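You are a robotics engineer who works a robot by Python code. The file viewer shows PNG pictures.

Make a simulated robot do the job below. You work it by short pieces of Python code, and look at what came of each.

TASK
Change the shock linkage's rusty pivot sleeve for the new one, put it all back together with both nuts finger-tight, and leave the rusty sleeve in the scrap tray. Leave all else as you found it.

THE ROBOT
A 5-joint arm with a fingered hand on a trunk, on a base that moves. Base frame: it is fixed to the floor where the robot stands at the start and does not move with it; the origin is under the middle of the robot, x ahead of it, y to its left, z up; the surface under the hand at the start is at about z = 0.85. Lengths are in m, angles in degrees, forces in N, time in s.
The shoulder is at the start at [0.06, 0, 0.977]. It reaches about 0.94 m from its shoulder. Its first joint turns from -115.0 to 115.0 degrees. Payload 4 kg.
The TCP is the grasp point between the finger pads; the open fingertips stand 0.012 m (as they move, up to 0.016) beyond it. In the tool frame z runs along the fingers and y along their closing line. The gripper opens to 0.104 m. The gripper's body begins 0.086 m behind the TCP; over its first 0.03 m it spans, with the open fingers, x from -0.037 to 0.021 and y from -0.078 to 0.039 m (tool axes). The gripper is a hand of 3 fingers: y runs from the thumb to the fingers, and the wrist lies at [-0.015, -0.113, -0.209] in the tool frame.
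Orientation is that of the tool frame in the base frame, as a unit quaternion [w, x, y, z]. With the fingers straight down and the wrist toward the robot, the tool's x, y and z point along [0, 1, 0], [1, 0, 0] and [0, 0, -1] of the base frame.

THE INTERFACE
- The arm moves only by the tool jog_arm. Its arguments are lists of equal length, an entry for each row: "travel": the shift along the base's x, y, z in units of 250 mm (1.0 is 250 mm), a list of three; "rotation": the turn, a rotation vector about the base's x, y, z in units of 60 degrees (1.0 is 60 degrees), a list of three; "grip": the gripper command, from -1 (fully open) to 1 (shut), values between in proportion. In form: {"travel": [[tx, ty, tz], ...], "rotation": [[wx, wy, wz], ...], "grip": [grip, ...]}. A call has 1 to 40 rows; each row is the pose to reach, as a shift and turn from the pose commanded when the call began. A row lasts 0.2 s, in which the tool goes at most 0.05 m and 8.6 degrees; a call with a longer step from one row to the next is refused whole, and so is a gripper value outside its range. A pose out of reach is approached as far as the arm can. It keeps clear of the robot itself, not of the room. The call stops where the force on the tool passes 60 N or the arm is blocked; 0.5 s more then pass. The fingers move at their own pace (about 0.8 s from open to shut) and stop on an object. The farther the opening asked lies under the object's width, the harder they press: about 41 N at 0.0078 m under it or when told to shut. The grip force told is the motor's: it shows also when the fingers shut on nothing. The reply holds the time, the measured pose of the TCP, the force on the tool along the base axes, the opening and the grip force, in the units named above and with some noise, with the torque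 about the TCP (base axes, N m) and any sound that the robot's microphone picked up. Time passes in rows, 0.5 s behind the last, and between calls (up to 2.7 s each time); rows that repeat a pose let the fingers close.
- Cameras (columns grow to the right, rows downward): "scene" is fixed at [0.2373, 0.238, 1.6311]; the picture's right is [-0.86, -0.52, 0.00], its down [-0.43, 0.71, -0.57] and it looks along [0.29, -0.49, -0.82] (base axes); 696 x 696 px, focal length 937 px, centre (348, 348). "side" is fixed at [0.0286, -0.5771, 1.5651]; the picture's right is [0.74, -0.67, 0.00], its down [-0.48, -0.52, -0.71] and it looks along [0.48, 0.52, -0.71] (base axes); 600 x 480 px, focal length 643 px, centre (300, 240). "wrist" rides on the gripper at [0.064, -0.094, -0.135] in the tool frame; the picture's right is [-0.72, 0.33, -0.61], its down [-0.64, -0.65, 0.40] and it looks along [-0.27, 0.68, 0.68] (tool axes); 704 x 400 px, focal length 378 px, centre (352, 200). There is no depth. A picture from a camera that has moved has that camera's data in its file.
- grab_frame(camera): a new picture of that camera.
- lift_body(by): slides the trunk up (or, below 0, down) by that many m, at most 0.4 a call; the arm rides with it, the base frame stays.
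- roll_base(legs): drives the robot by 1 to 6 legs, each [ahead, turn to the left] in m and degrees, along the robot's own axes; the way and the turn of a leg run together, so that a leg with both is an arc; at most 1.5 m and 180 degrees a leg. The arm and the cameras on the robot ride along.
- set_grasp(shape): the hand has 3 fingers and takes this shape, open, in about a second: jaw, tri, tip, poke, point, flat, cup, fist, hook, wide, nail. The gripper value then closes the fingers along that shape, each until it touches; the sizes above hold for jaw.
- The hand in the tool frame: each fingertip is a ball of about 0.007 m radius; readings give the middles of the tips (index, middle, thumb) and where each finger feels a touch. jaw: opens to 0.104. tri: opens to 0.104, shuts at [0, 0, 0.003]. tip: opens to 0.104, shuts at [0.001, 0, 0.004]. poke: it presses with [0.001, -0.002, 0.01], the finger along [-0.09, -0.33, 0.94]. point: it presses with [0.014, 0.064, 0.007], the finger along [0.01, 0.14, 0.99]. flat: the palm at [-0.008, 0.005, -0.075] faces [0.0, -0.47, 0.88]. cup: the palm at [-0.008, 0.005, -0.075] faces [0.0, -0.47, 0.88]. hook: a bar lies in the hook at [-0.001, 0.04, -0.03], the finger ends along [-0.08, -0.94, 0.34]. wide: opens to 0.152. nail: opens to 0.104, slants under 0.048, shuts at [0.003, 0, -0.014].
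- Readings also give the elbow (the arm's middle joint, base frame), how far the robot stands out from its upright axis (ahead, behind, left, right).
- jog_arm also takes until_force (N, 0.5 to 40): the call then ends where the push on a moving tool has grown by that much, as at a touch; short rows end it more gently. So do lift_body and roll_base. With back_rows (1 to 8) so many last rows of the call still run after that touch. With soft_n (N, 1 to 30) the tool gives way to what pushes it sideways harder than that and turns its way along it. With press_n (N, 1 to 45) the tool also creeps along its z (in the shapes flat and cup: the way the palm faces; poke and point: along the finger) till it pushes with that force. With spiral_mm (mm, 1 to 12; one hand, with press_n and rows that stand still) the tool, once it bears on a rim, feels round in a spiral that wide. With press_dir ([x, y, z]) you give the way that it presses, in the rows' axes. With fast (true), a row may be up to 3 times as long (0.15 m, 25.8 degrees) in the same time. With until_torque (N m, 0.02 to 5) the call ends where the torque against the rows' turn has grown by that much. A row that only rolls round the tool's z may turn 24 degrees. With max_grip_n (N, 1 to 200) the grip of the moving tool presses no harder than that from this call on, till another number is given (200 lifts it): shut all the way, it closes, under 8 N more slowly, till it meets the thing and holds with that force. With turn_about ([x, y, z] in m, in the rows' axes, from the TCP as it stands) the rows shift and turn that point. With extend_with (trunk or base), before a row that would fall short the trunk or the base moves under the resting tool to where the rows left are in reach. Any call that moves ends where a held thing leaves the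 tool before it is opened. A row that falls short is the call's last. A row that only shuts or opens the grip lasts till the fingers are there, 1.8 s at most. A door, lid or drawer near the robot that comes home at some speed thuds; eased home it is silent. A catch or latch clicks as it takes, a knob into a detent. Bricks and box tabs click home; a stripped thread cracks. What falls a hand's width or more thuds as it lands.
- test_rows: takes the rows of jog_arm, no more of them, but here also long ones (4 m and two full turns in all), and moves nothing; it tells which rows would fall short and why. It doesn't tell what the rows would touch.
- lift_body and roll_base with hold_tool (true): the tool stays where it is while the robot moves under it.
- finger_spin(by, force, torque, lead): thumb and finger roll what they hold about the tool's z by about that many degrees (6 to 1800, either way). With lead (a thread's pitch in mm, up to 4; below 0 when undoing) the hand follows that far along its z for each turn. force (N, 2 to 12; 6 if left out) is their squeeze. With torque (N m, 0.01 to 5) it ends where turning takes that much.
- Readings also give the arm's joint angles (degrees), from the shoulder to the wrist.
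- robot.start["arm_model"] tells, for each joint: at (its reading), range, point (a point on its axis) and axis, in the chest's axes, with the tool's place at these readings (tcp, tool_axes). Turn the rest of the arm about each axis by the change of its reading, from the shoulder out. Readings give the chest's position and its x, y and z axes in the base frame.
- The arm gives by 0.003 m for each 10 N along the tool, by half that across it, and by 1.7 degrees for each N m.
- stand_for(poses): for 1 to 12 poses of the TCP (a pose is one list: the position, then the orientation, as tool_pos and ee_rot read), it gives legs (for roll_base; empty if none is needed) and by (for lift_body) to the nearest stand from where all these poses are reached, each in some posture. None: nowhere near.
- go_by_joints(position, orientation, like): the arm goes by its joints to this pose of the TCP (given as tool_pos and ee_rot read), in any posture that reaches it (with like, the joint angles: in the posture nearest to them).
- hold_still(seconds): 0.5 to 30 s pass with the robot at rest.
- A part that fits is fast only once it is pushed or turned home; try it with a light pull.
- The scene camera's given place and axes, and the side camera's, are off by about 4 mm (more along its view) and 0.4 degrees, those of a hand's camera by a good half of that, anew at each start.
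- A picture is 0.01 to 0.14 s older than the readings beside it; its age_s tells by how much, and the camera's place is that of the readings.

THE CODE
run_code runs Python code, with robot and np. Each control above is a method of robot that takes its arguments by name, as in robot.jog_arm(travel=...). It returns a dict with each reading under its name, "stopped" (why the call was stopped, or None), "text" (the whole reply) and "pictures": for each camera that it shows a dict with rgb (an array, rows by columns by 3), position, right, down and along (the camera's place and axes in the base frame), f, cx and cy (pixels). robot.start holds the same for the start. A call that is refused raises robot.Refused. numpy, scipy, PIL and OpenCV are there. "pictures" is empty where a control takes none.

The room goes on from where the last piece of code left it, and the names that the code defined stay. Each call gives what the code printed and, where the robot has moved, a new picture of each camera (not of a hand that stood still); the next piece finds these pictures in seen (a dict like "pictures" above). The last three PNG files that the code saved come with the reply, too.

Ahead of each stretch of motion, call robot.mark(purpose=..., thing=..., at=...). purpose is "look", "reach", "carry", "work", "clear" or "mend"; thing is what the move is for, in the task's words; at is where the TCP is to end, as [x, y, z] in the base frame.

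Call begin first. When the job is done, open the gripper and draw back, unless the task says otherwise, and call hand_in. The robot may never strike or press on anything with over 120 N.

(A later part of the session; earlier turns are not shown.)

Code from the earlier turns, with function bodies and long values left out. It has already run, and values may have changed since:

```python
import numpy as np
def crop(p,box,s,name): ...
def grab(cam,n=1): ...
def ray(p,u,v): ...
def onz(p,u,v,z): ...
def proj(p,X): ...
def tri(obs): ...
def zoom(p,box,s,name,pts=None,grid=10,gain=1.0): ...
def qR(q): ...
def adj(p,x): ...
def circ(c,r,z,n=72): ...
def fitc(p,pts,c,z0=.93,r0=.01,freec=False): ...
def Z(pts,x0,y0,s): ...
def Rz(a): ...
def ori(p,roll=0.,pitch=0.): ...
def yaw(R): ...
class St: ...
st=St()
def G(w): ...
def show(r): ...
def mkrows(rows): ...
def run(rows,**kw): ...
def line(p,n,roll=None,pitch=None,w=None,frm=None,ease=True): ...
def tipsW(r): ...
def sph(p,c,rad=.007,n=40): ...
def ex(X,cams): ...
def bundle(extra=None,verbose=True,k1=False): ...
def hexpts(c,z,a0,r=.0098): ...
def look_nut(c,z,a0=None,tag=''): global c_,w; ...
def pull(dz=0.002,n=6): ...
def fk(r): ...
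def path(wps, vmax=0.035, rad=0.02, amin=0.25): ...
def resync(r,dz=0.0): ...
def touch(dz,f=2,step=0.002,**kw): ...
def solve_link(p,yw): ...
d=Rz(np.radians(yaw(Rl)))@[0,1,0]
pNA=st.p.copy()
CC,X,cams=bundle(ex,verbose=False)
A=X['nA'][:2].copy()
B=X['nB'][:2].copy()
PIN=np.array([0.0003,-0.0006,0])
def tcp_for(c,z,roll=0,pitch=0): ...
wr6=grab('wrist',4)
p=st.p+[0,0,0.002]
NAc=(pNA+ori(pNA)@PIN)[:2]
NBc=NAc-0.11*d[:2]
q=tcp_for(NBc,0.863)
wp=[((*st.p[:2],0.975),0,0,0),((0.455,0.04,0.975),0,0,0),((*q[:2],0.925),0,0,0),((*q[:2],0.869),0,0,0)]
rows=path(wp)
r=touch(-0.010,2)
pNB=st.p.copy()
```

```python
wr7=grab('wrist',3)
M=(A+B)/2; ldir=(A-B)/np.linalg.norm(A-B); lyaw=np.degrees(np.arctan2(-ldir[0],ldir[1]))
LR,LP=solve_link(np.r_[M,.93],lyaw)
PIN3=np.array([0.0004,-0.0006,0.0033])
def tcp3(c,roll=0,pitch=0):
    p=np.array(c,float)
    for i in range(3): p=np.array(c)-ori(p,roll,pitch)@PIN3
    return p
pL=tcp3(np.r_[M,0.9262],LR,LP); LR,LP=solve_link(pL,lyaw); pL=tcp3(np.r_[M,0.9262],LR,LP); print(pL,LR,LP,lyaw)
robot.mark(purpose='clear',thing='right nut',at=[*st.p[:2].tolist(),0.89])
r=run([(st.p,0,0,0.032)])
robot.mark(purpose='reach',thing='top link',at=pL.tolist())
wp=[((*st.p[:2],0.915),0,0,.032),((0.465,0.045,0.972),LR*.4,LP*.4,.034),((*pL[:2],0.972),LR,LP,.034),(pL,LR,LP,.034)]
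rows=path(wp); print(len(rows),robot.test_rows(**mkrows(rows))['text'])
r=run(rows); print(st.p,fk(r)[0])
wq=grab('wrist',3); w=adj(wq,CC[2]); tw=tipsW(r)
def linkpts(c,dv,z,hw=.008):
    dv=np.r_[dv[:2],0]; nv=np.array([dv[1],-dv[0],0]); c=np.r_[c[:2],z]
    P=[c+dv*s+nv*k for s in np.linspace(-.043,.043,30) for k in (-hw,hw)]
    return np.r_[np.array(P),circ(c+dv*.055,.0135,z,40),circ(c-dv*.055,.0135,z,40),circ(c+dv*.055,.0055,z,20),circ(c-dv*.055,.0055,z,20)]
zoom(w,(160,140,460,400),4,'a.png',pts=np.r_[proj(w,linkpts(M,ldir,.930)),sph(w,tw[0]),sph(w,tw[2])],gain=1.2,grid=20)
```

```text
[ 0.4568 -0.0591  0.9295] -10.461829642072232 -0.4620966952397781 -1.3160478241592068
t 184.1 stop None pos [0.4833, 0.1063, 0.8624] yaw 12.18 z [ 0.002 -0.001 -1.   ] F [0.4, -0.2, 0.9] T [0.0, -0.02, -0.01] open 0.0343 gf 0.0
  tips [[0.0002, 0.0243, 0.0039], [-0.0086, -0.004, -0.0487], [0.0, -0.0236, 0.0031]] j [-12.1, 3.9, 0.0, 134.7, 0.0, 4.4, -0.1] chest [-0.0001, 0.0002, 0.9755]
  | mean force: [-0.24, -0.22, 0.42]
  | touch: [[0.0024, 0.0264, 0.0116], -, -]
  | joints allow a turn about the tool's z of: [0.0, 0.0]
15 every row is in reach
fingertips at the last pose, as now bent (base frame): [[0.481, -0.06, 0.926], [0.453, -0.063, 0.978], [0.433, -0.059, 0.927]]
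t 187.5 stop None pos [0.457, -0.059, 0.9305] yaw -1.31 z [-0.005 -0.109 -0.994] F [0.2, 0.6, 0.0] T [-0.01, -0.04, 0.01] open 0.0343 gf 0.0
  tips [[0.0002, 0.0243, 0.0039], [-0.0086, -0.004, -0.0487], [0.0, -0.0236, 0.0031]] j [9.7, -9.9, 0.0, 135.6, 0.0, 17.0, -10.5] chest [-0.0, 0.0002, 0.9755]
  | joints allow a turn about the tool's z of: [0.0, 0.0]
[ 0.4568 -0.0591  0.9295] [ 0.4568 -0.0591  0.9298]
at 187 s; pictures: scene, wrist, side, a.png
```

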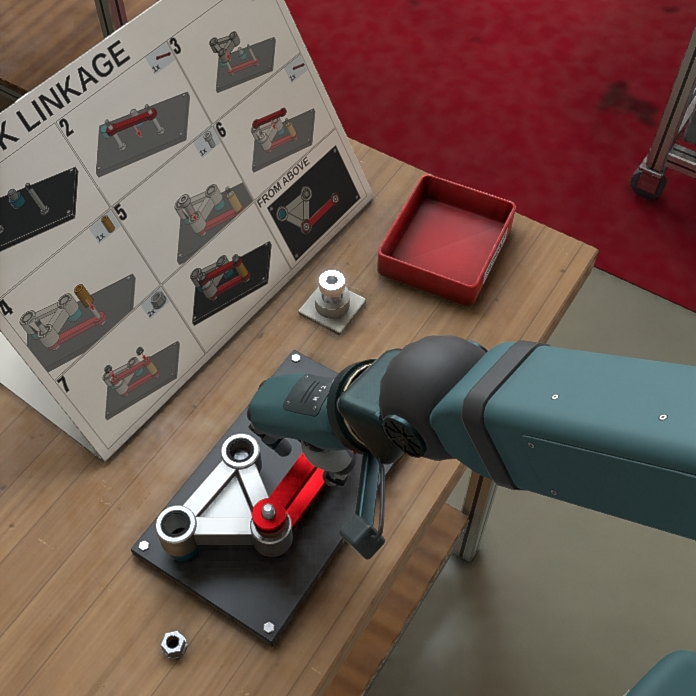

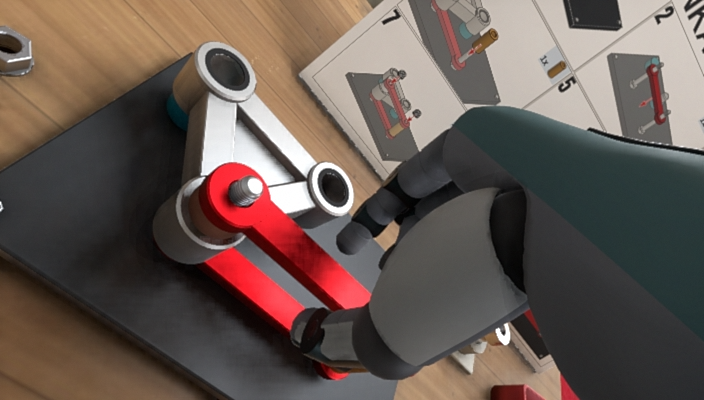

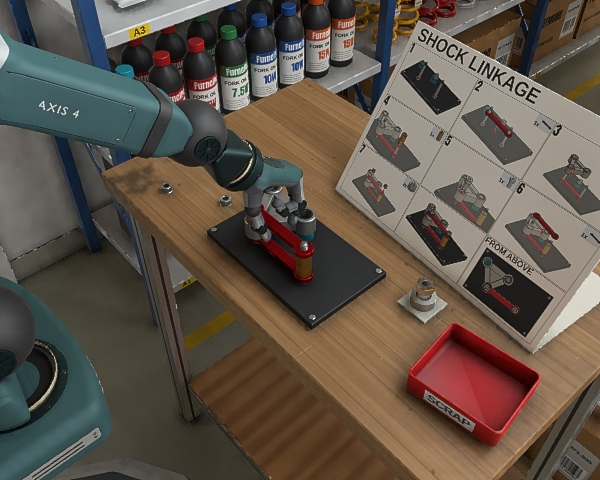

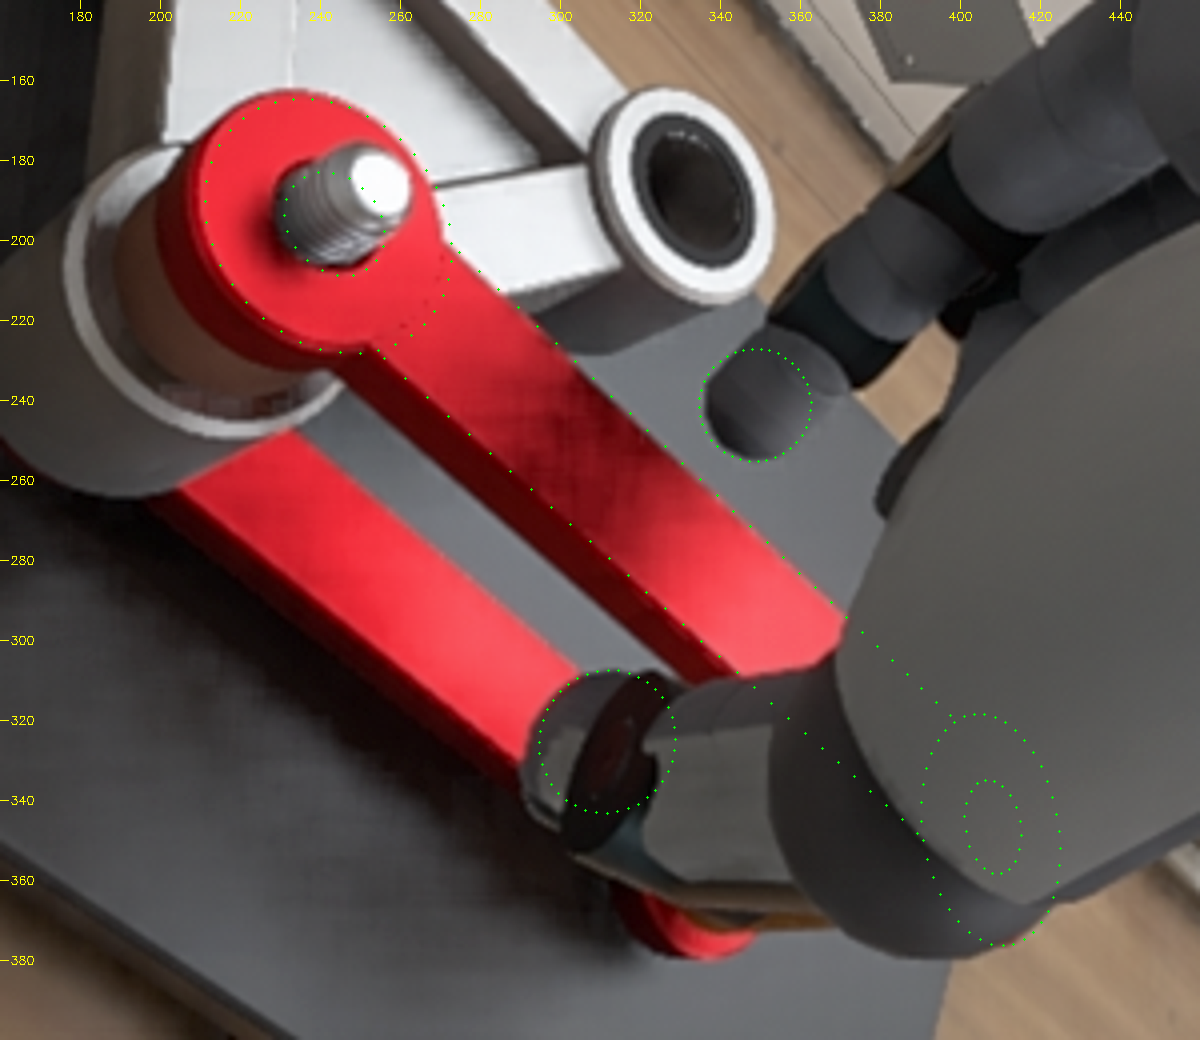

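```python
wrL0=w
robot.mark(purpose='reach',thing='top link',at=st.p.tolist())
r=run([(st.p,LR,LP,0.)],max_grip_n=14)
wrL1=grab('wrist',3); rL1=r
robot.mark(purpose='carry',thing='top link',at=(st.p+[0,0,.024]).tolist())
r=touch(0.024,7,step=0.004)
wrL2=grab('wrist',3); sdL2=grab('side',3); scL2=grab('scene',3)
dz=st.p[2]-pL[2]
w=adj(wrL2,CC[2]); s_=adj(sdL2,CC[1])
zoom(w,(160,140,460,400),4,'a.png',pts=np.r_[proj(w,linkpts(M,ldir,.930+dz))],gain=1.2,grid=20)
zoom(s_,(225,165,335,285),9,'b.png',pts=np.r_[proj(s_,linkpts(M,ldir,.930+dz))],gain=1.2)
```

```text
t 189.2 stop None pos [0.4571, -0.0589, 0.9305] yaw -1.31 z [-0.005 -0.109 -0.994] F [0.7, 1.5, -0.6] T [0.0, 0.0, -0.01] open 0.0112 gf 14.0
  tips [[0.0002, 0.011, 0.0038], [-0.0086, -0.0034, -0.0525], [0.0001, -0.0125, 0.0021]] j [9.7, -9.8, 0.0, 135.6, 0.0, 16.9, -10.5] chest [-0.0, 0.0002, 0.9755]
  | mean force: [0.26, 0.02, -0.07]
  | touch: [[0.0015, 0.008, 0.0039], -, [-0.0001, -0.0095, 0.0038]]
  | joints allow a turn about the tool's z of: [0.0, 0.0]
t 190.7 stop None pos [0.4567, -0.0597, 0.9529] yaw -1.39 z [-0.004 -0.11  -0.994] F [0.5, 0.8, -0.8] T [-0.03, 0.02, -0.02] open 0.0111 gf 14.3
  tips [[0.0002, 0.011, 0.0038], [-0.0085, -0.003, -0.0581], [0.0001, -0.0125, 0.0021]] j [9.7, -12.0, 0.0, 133.3, 0.0, 21.3, -10.6] chest [-0.0002, 0.0002, 0.9755]
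  | touch: [[0.0007, 0.0085, 0.0048], -, [0.0, -0.0087, 0.0029]]
  | joints allow a turn about the tool's z of: [0.0, 0.0]
at 191 s; pictures: scene, wrist, side, a.png, b.png
```

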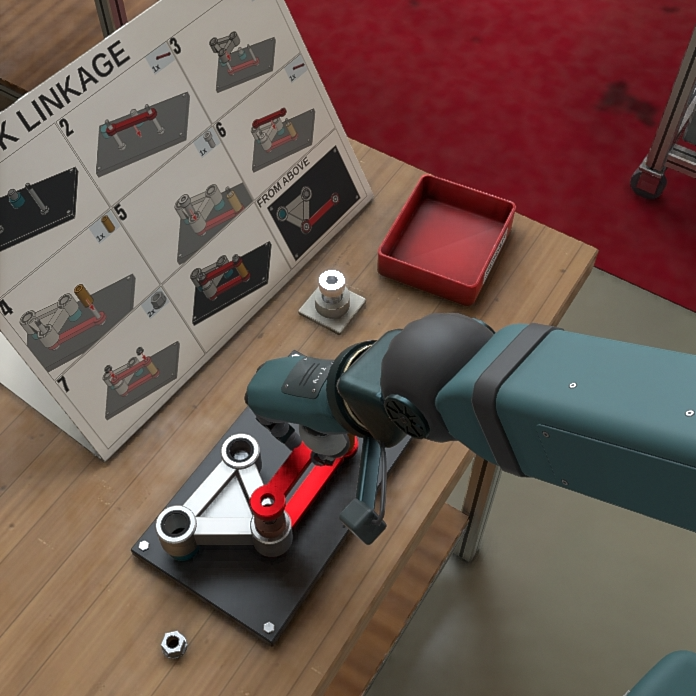

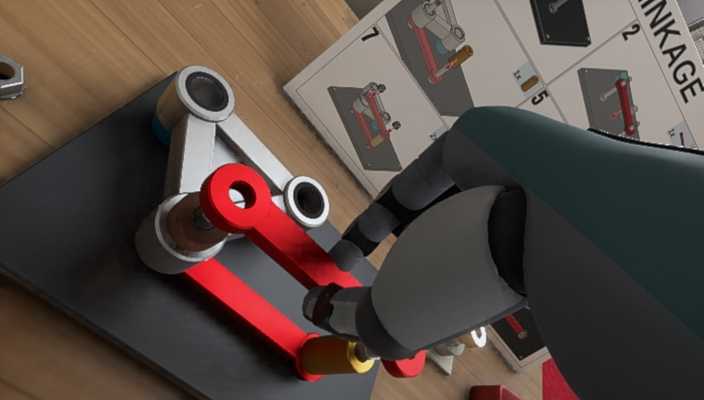

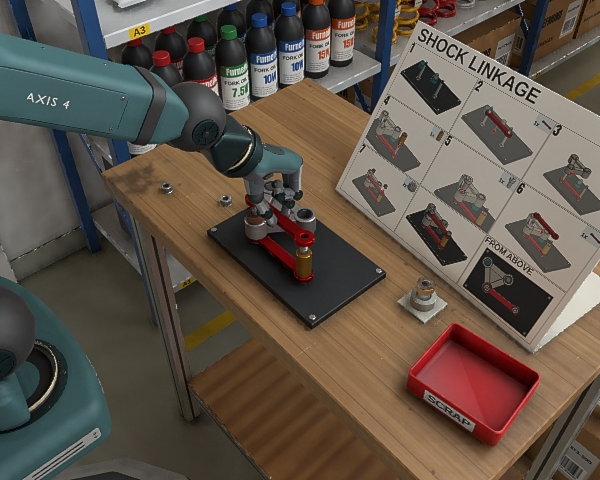

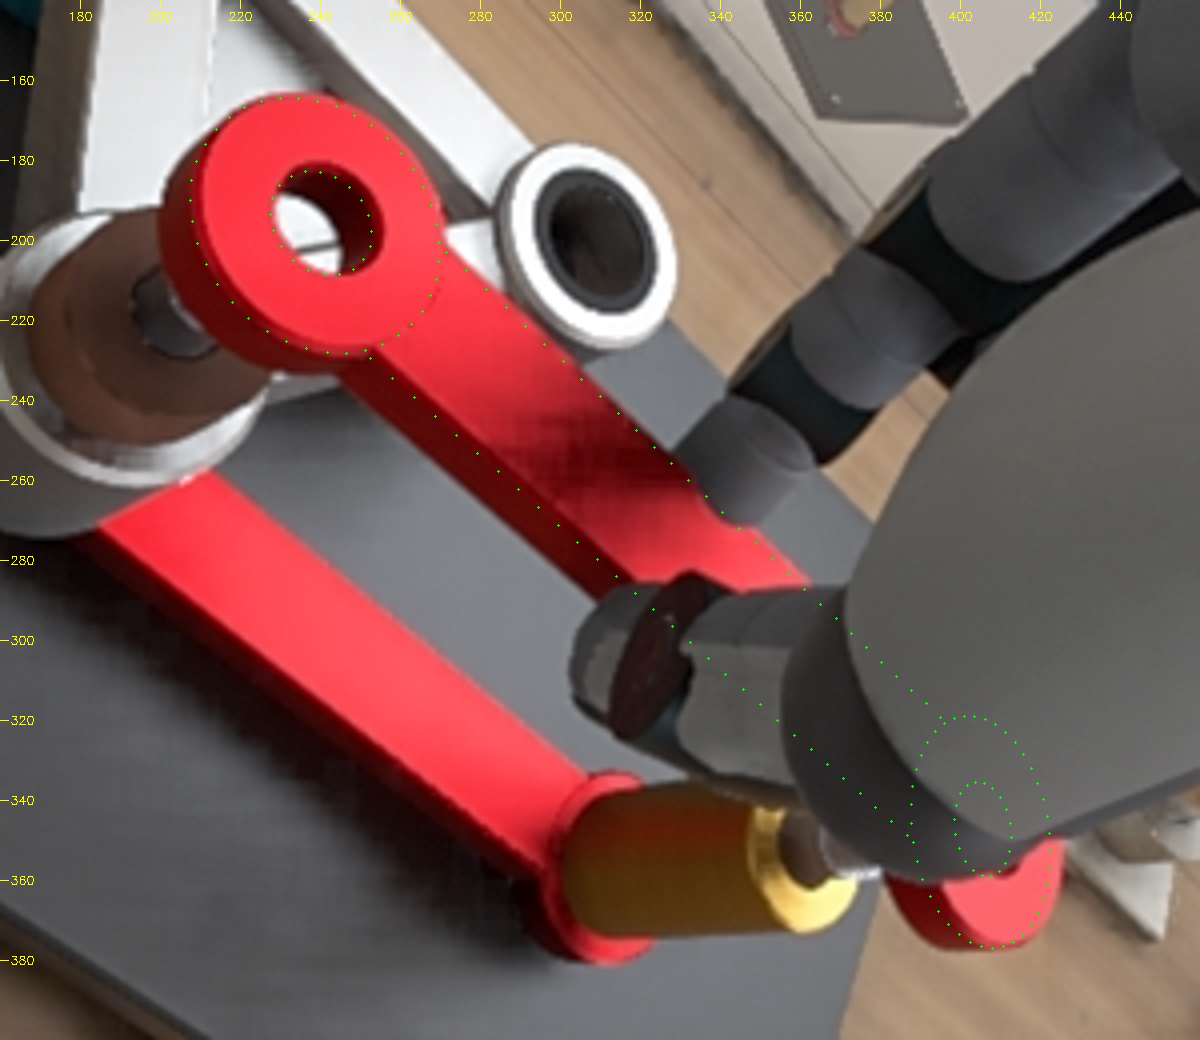

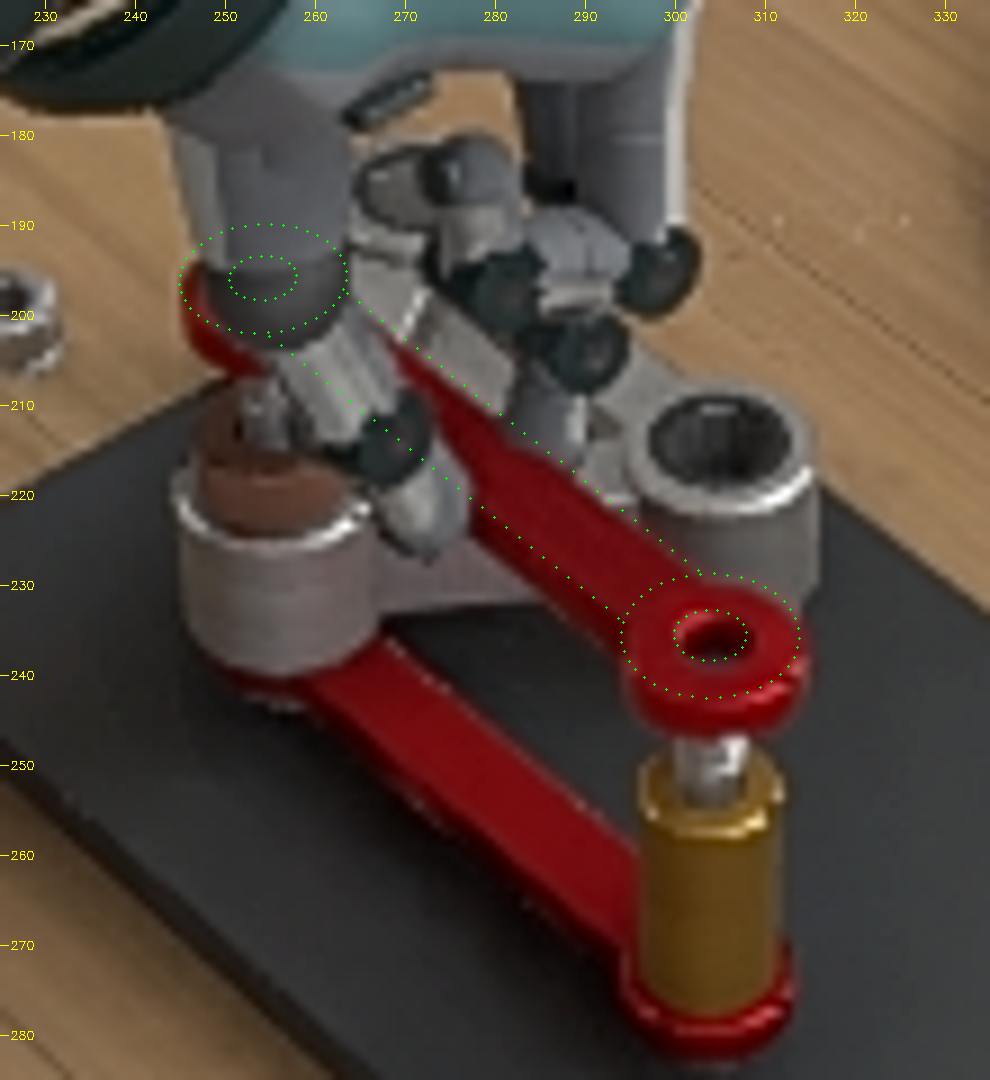

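```python
NBc=(pNB+ori(pNB)@PIN)[:2]
sdc=adj(sdL2,CC[1]); scc=adj(scL2,CC[0])
print(NAc,NBc,onz(scc,174,642,.862),onz(sdc,225,198.5,.862),onz(sdc,166.5,186,.862))
Mn=(NAc+NBc)/2; dn=(NAc-NBc); print(np.degrees(np.arctan2(-dn[0],dn[1])),np.linalg.norm(dn))
pP=tcp3(np.r_[Mn,0.866],LR,LP); print(pP,yaw(ori(pP,LR,LP)))
robot.mark(purpose='carry',thing='top link',at=pP.tolist())
wp=[((*st.p[:2],0.975),LR,LP,0),((0.456,0.125,0.975),LR,LP,0),((*pP[:2],0.925),LR,LP,0),((*pP[:2],0.876),LR,LP,0)]
rows=path(wp,vmax=0.03); print(len(rows),robot.test_rows(**mkrows(rows))['text'])
r=run(rows,max_grip_n=14)
wq=grab('wrist',2); sq=grab('side',3); w=adj(wq,CC[2]); s_=adj(sq,CC[1])
dP=Rz(np.radians(yaw(st.R)))@[0,1,0]
zoom(w,(160,140,460,400),4,'a.png',pts=np.r_[proj(w,linkpts(Mn,dP,st.p[2]+.0005)),proj(w,circ(NAc,.0085,.862,30)),proj(w,circ(NBc,.0085,.862,30))],gain=1.2,grid=20)
zoom(s_,(145,150,255,230),9,'b.png',gain=1.2)
```

```text
[0.4291 0.2029] [0.4827 0.1066] [0.4812 0.1076 0.862 ] [0.4814 0.1094 0.862 ] [0.4276 0.2026 0.862 ]
29.105679443010178 0.11024441253694278
[0.4565 0.155  0.8693] 28.580508074567582
19 every row is in reach
fingertips at the last pose, as now bent (base frame): [[0.466, 0.16, 0.872], [0.455, 0.151, 0.935], [0.445, 0.148, 0.873]]
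t 195.0 stop None pos [0.4571, 0.1535, 0.877] yaw 28.71 z [ 0.056 -0.098 -0.994] F [0.8, 0.2, -1.2] T [-0.01, 0.03, 0.0] open 0.0111 gf 14.3
  tips [[0.0002, 0.011, 0.0038], [-0.0085, -0.003, -0.0581], [0.0001, -0.0125, 0.0021]] j [-20.1, 0.3, 0.0, 136.0, 0.0, 6.3, -10.7] chest [-0.0, 0.0002, 0.9755]
  | touch: [[0.0006, 0.0081, 0.0039], -, [0.0, -0.0095, 0.0021]]
  | joints allow a turn about the tool's z of: [0.0, 0.0]
at 195 s; pictures: scene, wrist, side, a.png, b.png
```

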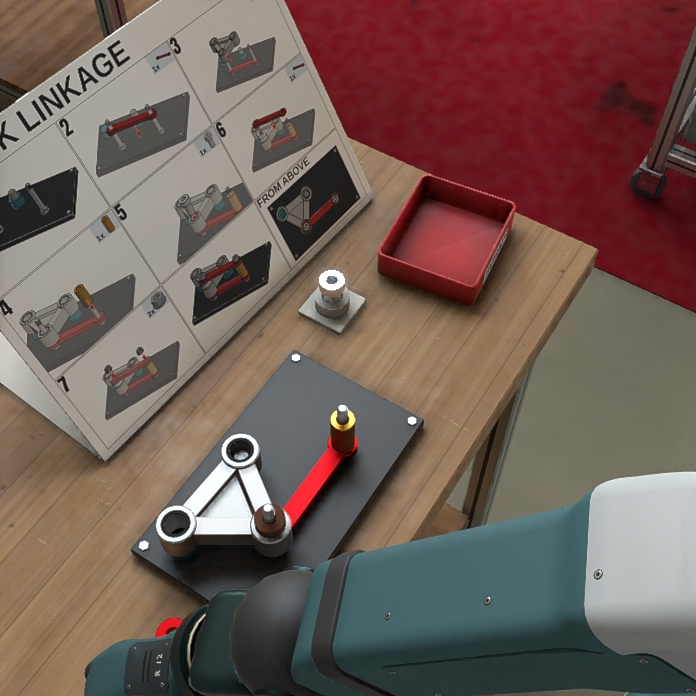

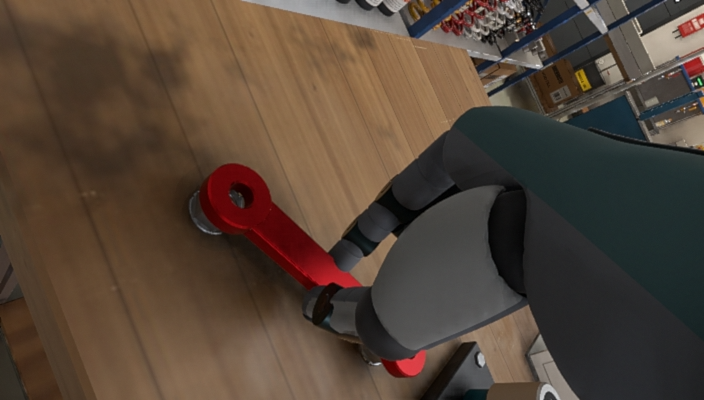

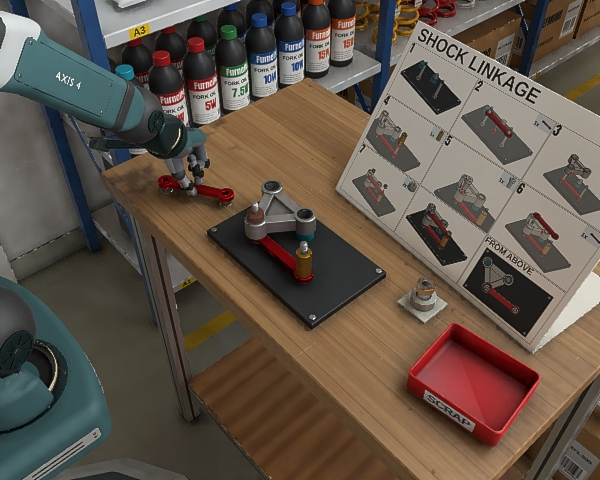

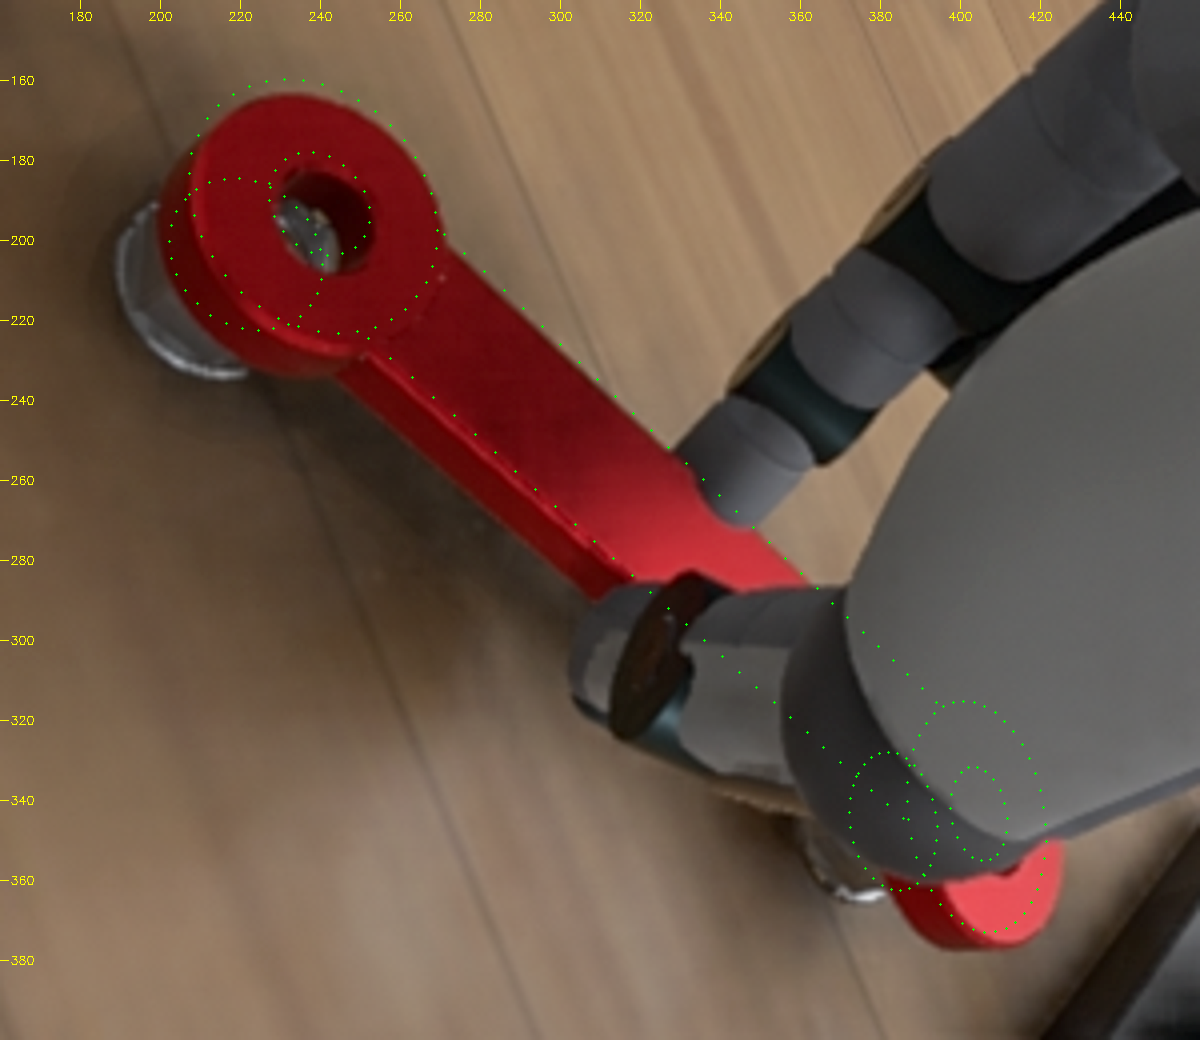

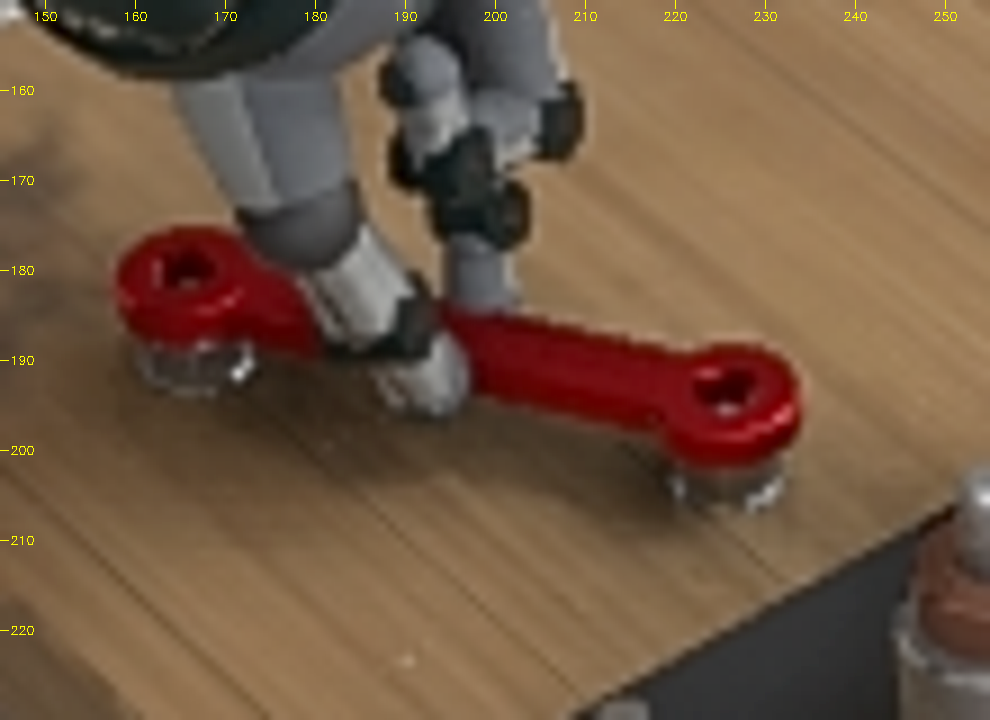

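```python
r=touch(-0.011,2.5); pP=st.p.copy(); rP=r
wrP=grab('wrist',3)
sc8=grab('scene',6); sd8=grab('side',6); c_=adj(sc8,CC[0]); s_=adj(sd8,CC[1])
zoom(c_,(240,490,305,565),13,'a.png',pts=np.r_[proj(c_,circ(A,.013,.922,40)),proj(c_,circ(A,.013,.910,40))],gain=1.3)
zoom(s_,(235,190,285,250),16,'b.png',pts=np.r_[proj(s_,circ(A,.013,.922,40)),proj(s_,circ(A,.013,.910,40))],gain=1.3)
```

```text
t 196.5 stop stopped in row 5: the force on the tool changed by as much as was asked; the commanded pose now lies on the row's line, as far along as the tool got pos [0.4552, 0.1545, 0.8713] yaw 28.71 z [ 0.056 -0.098 -0.994] F [0.1, -0.4, 0.6] T [-0.02, -0.06, -0.01] open 0.0111 gf 14.1
  tips [[0.0002, 0.011, 0.0038], [-0.0085, -0.003, -0.0581], [0.0001, -0.0125, 0.0021]] j [-20.2, 1.0, 0.0, 136.2, 0.0, 5.3, -10.7] chest [-0.0001, 0.0002, 0.9755]
  | touch: [[0.0014, 0.008, 0.0033], -, [-0.0003, -0.009, 0.0023]]
  | joints allow a turn about the tool's z of: [0.0, 0.0]
  | stopped in row 5: the force on the tool changed by as much as was asked; the commanded pose now lies on the row's line, as far along as the tool got
  resync [0.4558 0.1548 0.8707]
at 197 s; pictures: scene, wrist, side, a.png, b.png
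```

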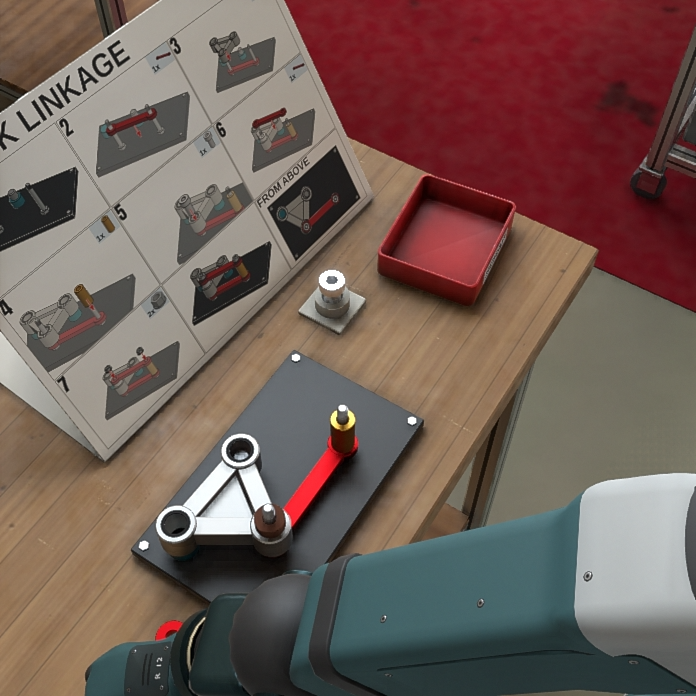

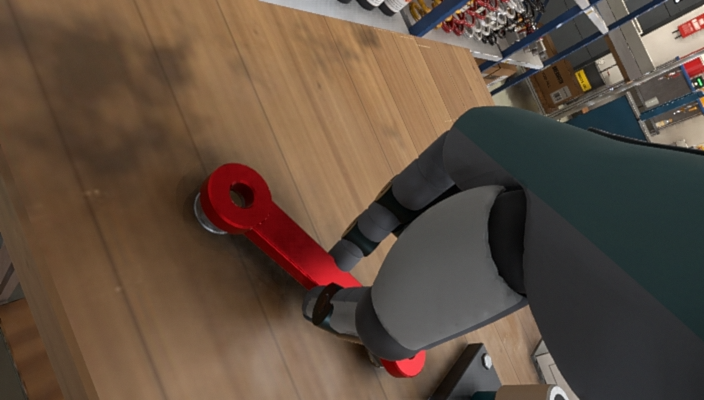

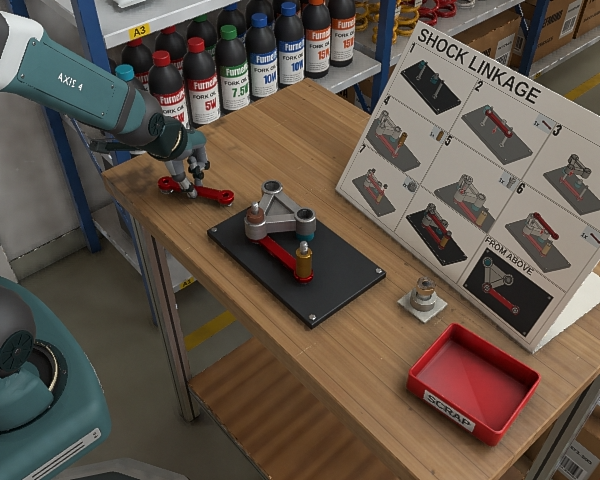

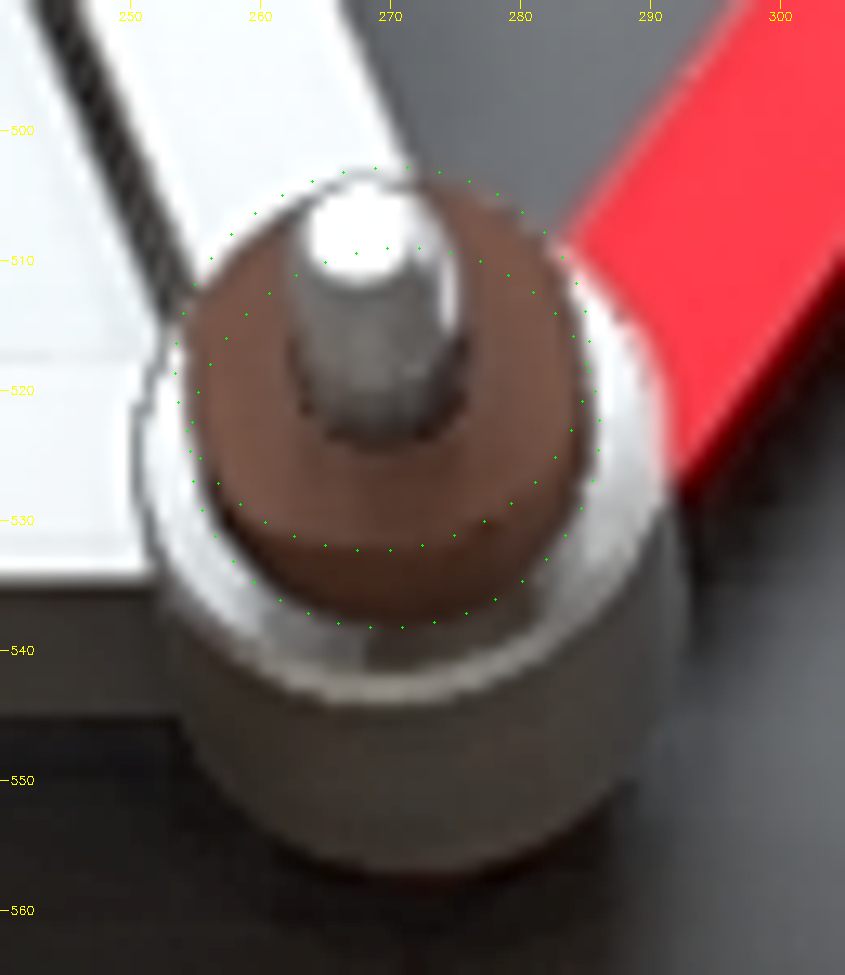

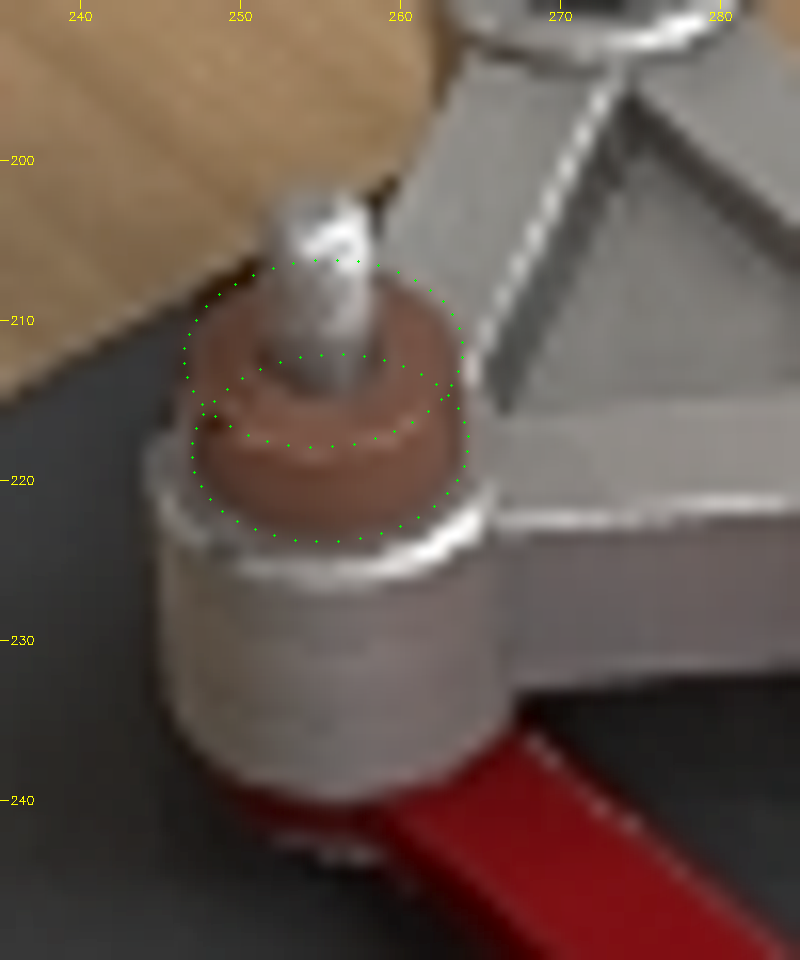

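```python
pS=tcp3(np.r_[A,0.9184])
robot.mark(purpose='clear',thing='top link',at=[*st.p[:2].tolist(),0.9])
r=run([(st.p,LR,LP,0.032)])
wrP2=grab('wrist',3)
robot.mark(purpose='reach',thing='rusty pivot sleeve',at=pS.tolist())
wp=[((*st.p[:2],0.915),LR,LP,.032),((0.457,0.075,0.968),LR*.5,LP*.5,.04),((*pS[:2],0.968),0,0,.042),(pS,0,0,.042)]
rows=path(wp); print(len(rows),robot.test_rows(**mkrows(rows))['text'])
r=run(rows); print(st.p,fk(r)[0])
wq=grab('wrist',3); w=adj(wq,CC[2]); tw=tipsW(r); wrS0=wq
sq=grab('side',3); s_=adj(sq,CC[1])
zoom(w,(270,210,410,360),7,'a.png',pts=np.r_[proj(w,circ(A,.0125,.922,40)),sph(w,tw[0]),sph(w,tw[2])],gain=1.2)
zoom(s_,(145,160,295,250),7,'b.png',gain=1.2)
```

```text
t 197.9 stop None pos [0.4552, 0.1545, 0.8711] yaw 28.71 z [ 0.056 -0.098 -0.994] F [0.8, 0.3, 0.4] T [0.0, 0.0, 0.0] open 0.0327 gf 0.0
  tips [[0.0002, 0.0235, 0.0036], [-0.009, -0.0041, -0.0477], [-0.0004, -0.0245, 0.0036]] j [-20.2, 1.0, 0.0, 136.2, 0.0, 5.3, -10.7] chest [-0.0001, 0.0002, 0.9755]
  | mean force: [0.04, -0.01, 0.43]
  | joints allow a turn about the tool's z of: [0.0, 0.0]
14 every row is in reach
fingertips at the last pose, as now bent (base frame): [[0.481, -0.006, 0.918], [0.454, -0.013, 0.97], [0.435, -0.003, 0.919]]
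t 201.1 stop None pos [0.4577, -0.0043, 0.9214] yaw -2.75 z [ 0.001 -0.001 -1.   ] F [-0.5, -0.4, -0.3] T [0.01, -0.03, 0.02] open 0.0413 gf 0.1
  tips [[0.0003, 0.0277, 0.0036], [-0.009, -0.0024, -0.0465], [-0.0003, -0.0296, 0.003]] j [2.7, -9.5, 0.0, 137.2, 0.0, 15.3, -0.1] chest [-0.0001, 0.0002, 0.9755]
  | joints allow a turn about the tool's z of: [0.0, 0.0]
[ 0.458  -0.0043  0.9217] [ 0.458  -0.0036  0.9199]
at 201 s; pictures: scene, wrist, side, a.png, b.png
```

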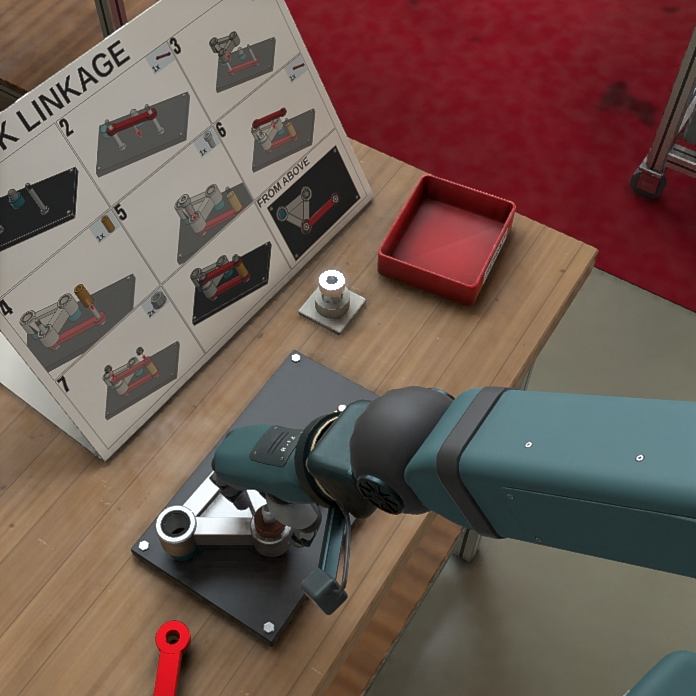

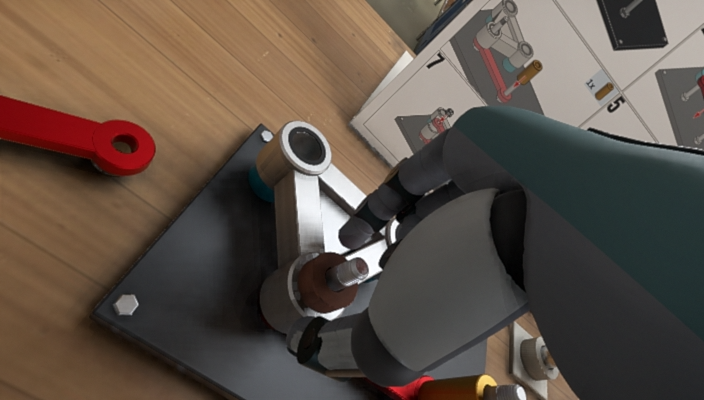

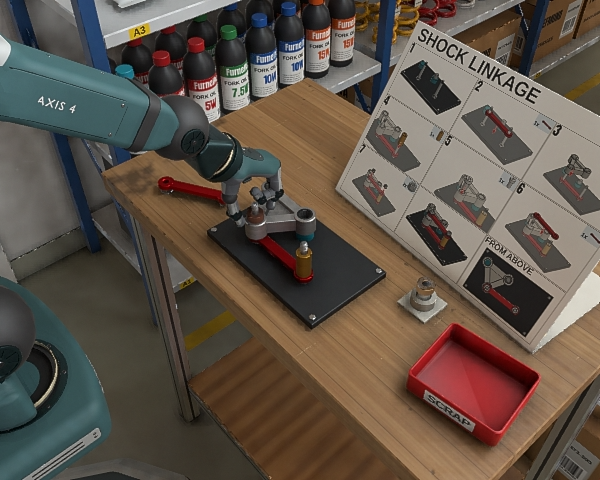

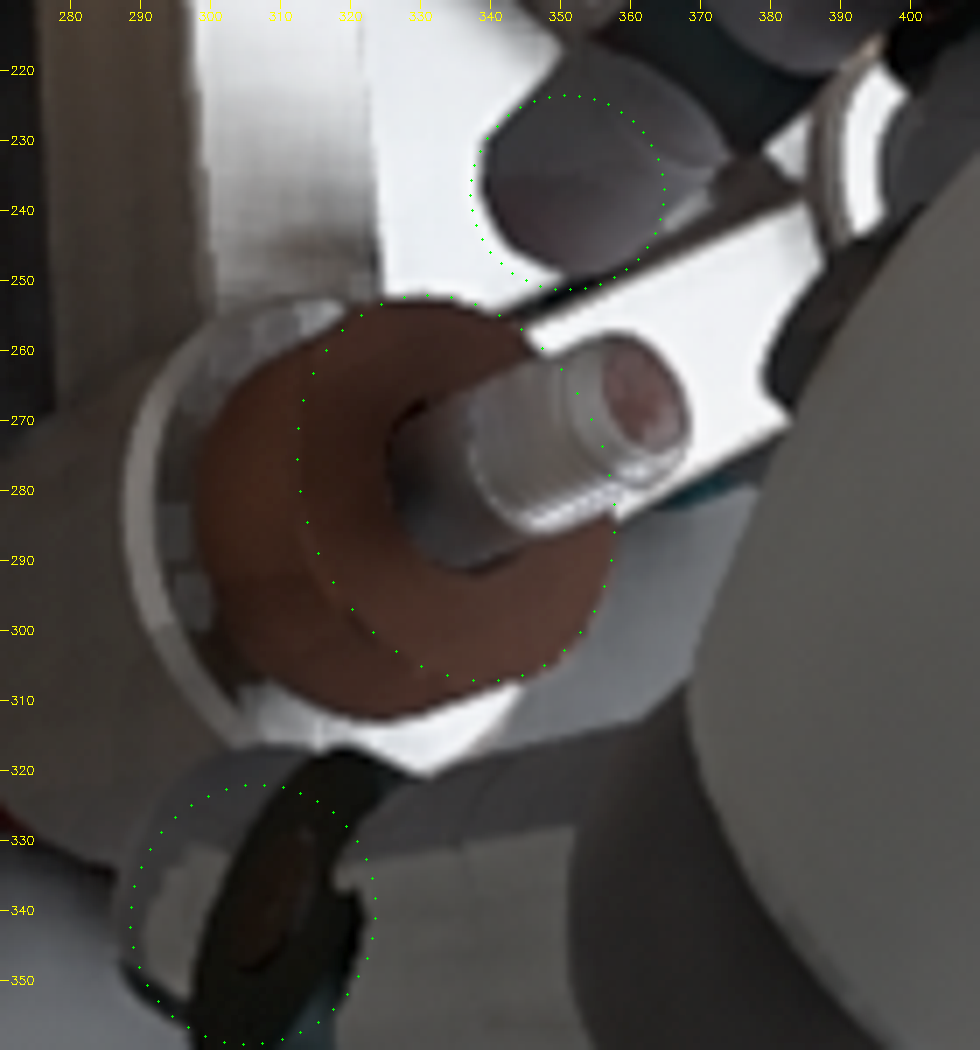

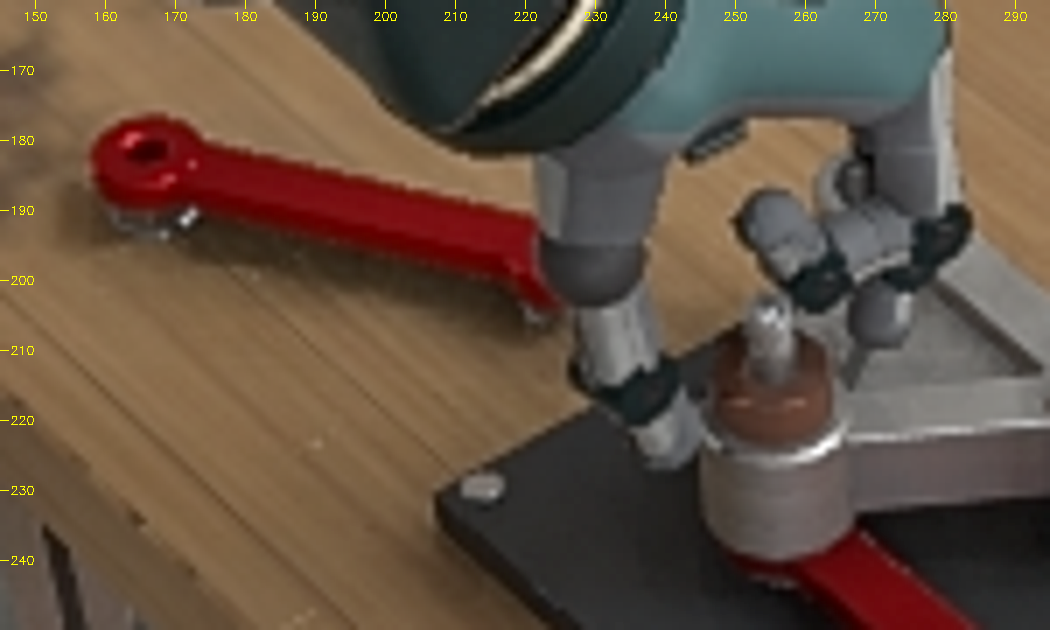

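```python
robot.mark(purpose='reach',thing='rusty pivot sleeve',at=st.p.tolist())
r=run([(st.p,0,0,0.)],max_grip_n=16)
wrS1=grab('wrist',3); rS1=r; pS=st.p.copy()
robot.mark(purpose='work',thing='rusty pivot sleeve',at=(st.p+[0,0,.07]).tolist())
r=touch(0.02,10,step=0.004)
wq=grab('wrist',3); w=adj(wq,CC[2]); sq=grab('side',3); s_=adj(sq,CC[1])
zoom(w,(230,210,410,380),6,'a.png',gain=1.2)
zoom(s_,(220,165,325,255),9,'b.png',gain=1.2)
```

```text
t 202.8 stop None pos [0.4588, -0.0035, 0.9204] yaw -2.75 z [ 0.003 -0.003 -1.   ] F [2.5, 0.0, 0.0] T [0.02, -0.04, -0.02] open 0.0198 gf 16.1
  tips [[0.0002, 0.016, 0.0047], [-0.0089, -0.0037, -0.052], [-0.0001, -0.019, 0.0027]] j [2.7, -9.5, 0.0, 137.2, 0.0, 15.2, -0.1] chest [0.0001, 0.0002, 0.9755]
  | mean force: [0.76, 0.07, 0.07]
  | touch: [[0.001, 0.012, 0.0037], -, [0.0001, -0.0137, 0.0029]]
  | joints allow a turn about the tool's z of: [0.0, 0.0]
t 204.2 stop None pos [0.4583, -0.0033, 0.9421] yaw -2.75 z [ 0.003 -0.003 -1.   ] F [0.3, 0.1, -1.2] T [0.01, -0.03, 0.01] open 0.0195 gf 16.6
  tips [[0.0002, 0.016, 0.0047], [-0.0085, -0.0024, -0.0584], [-0.0001, -0.019, 0.0027]] j [2.7, -11.5, 0.0, 135.2, 0.0, 19.2, -0.1] chest [-0.0001, 0.0002, 0.9755]
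  | touch: [[0.0011, 0.0123, 0.0035], -, [0.0003, -0.0137, 0.0028]]
  | joints allow a turn about the tool's z of: [0.0, 0.0]
at 204 s; pictures: scene, wrist, side, a.png, b.png
```

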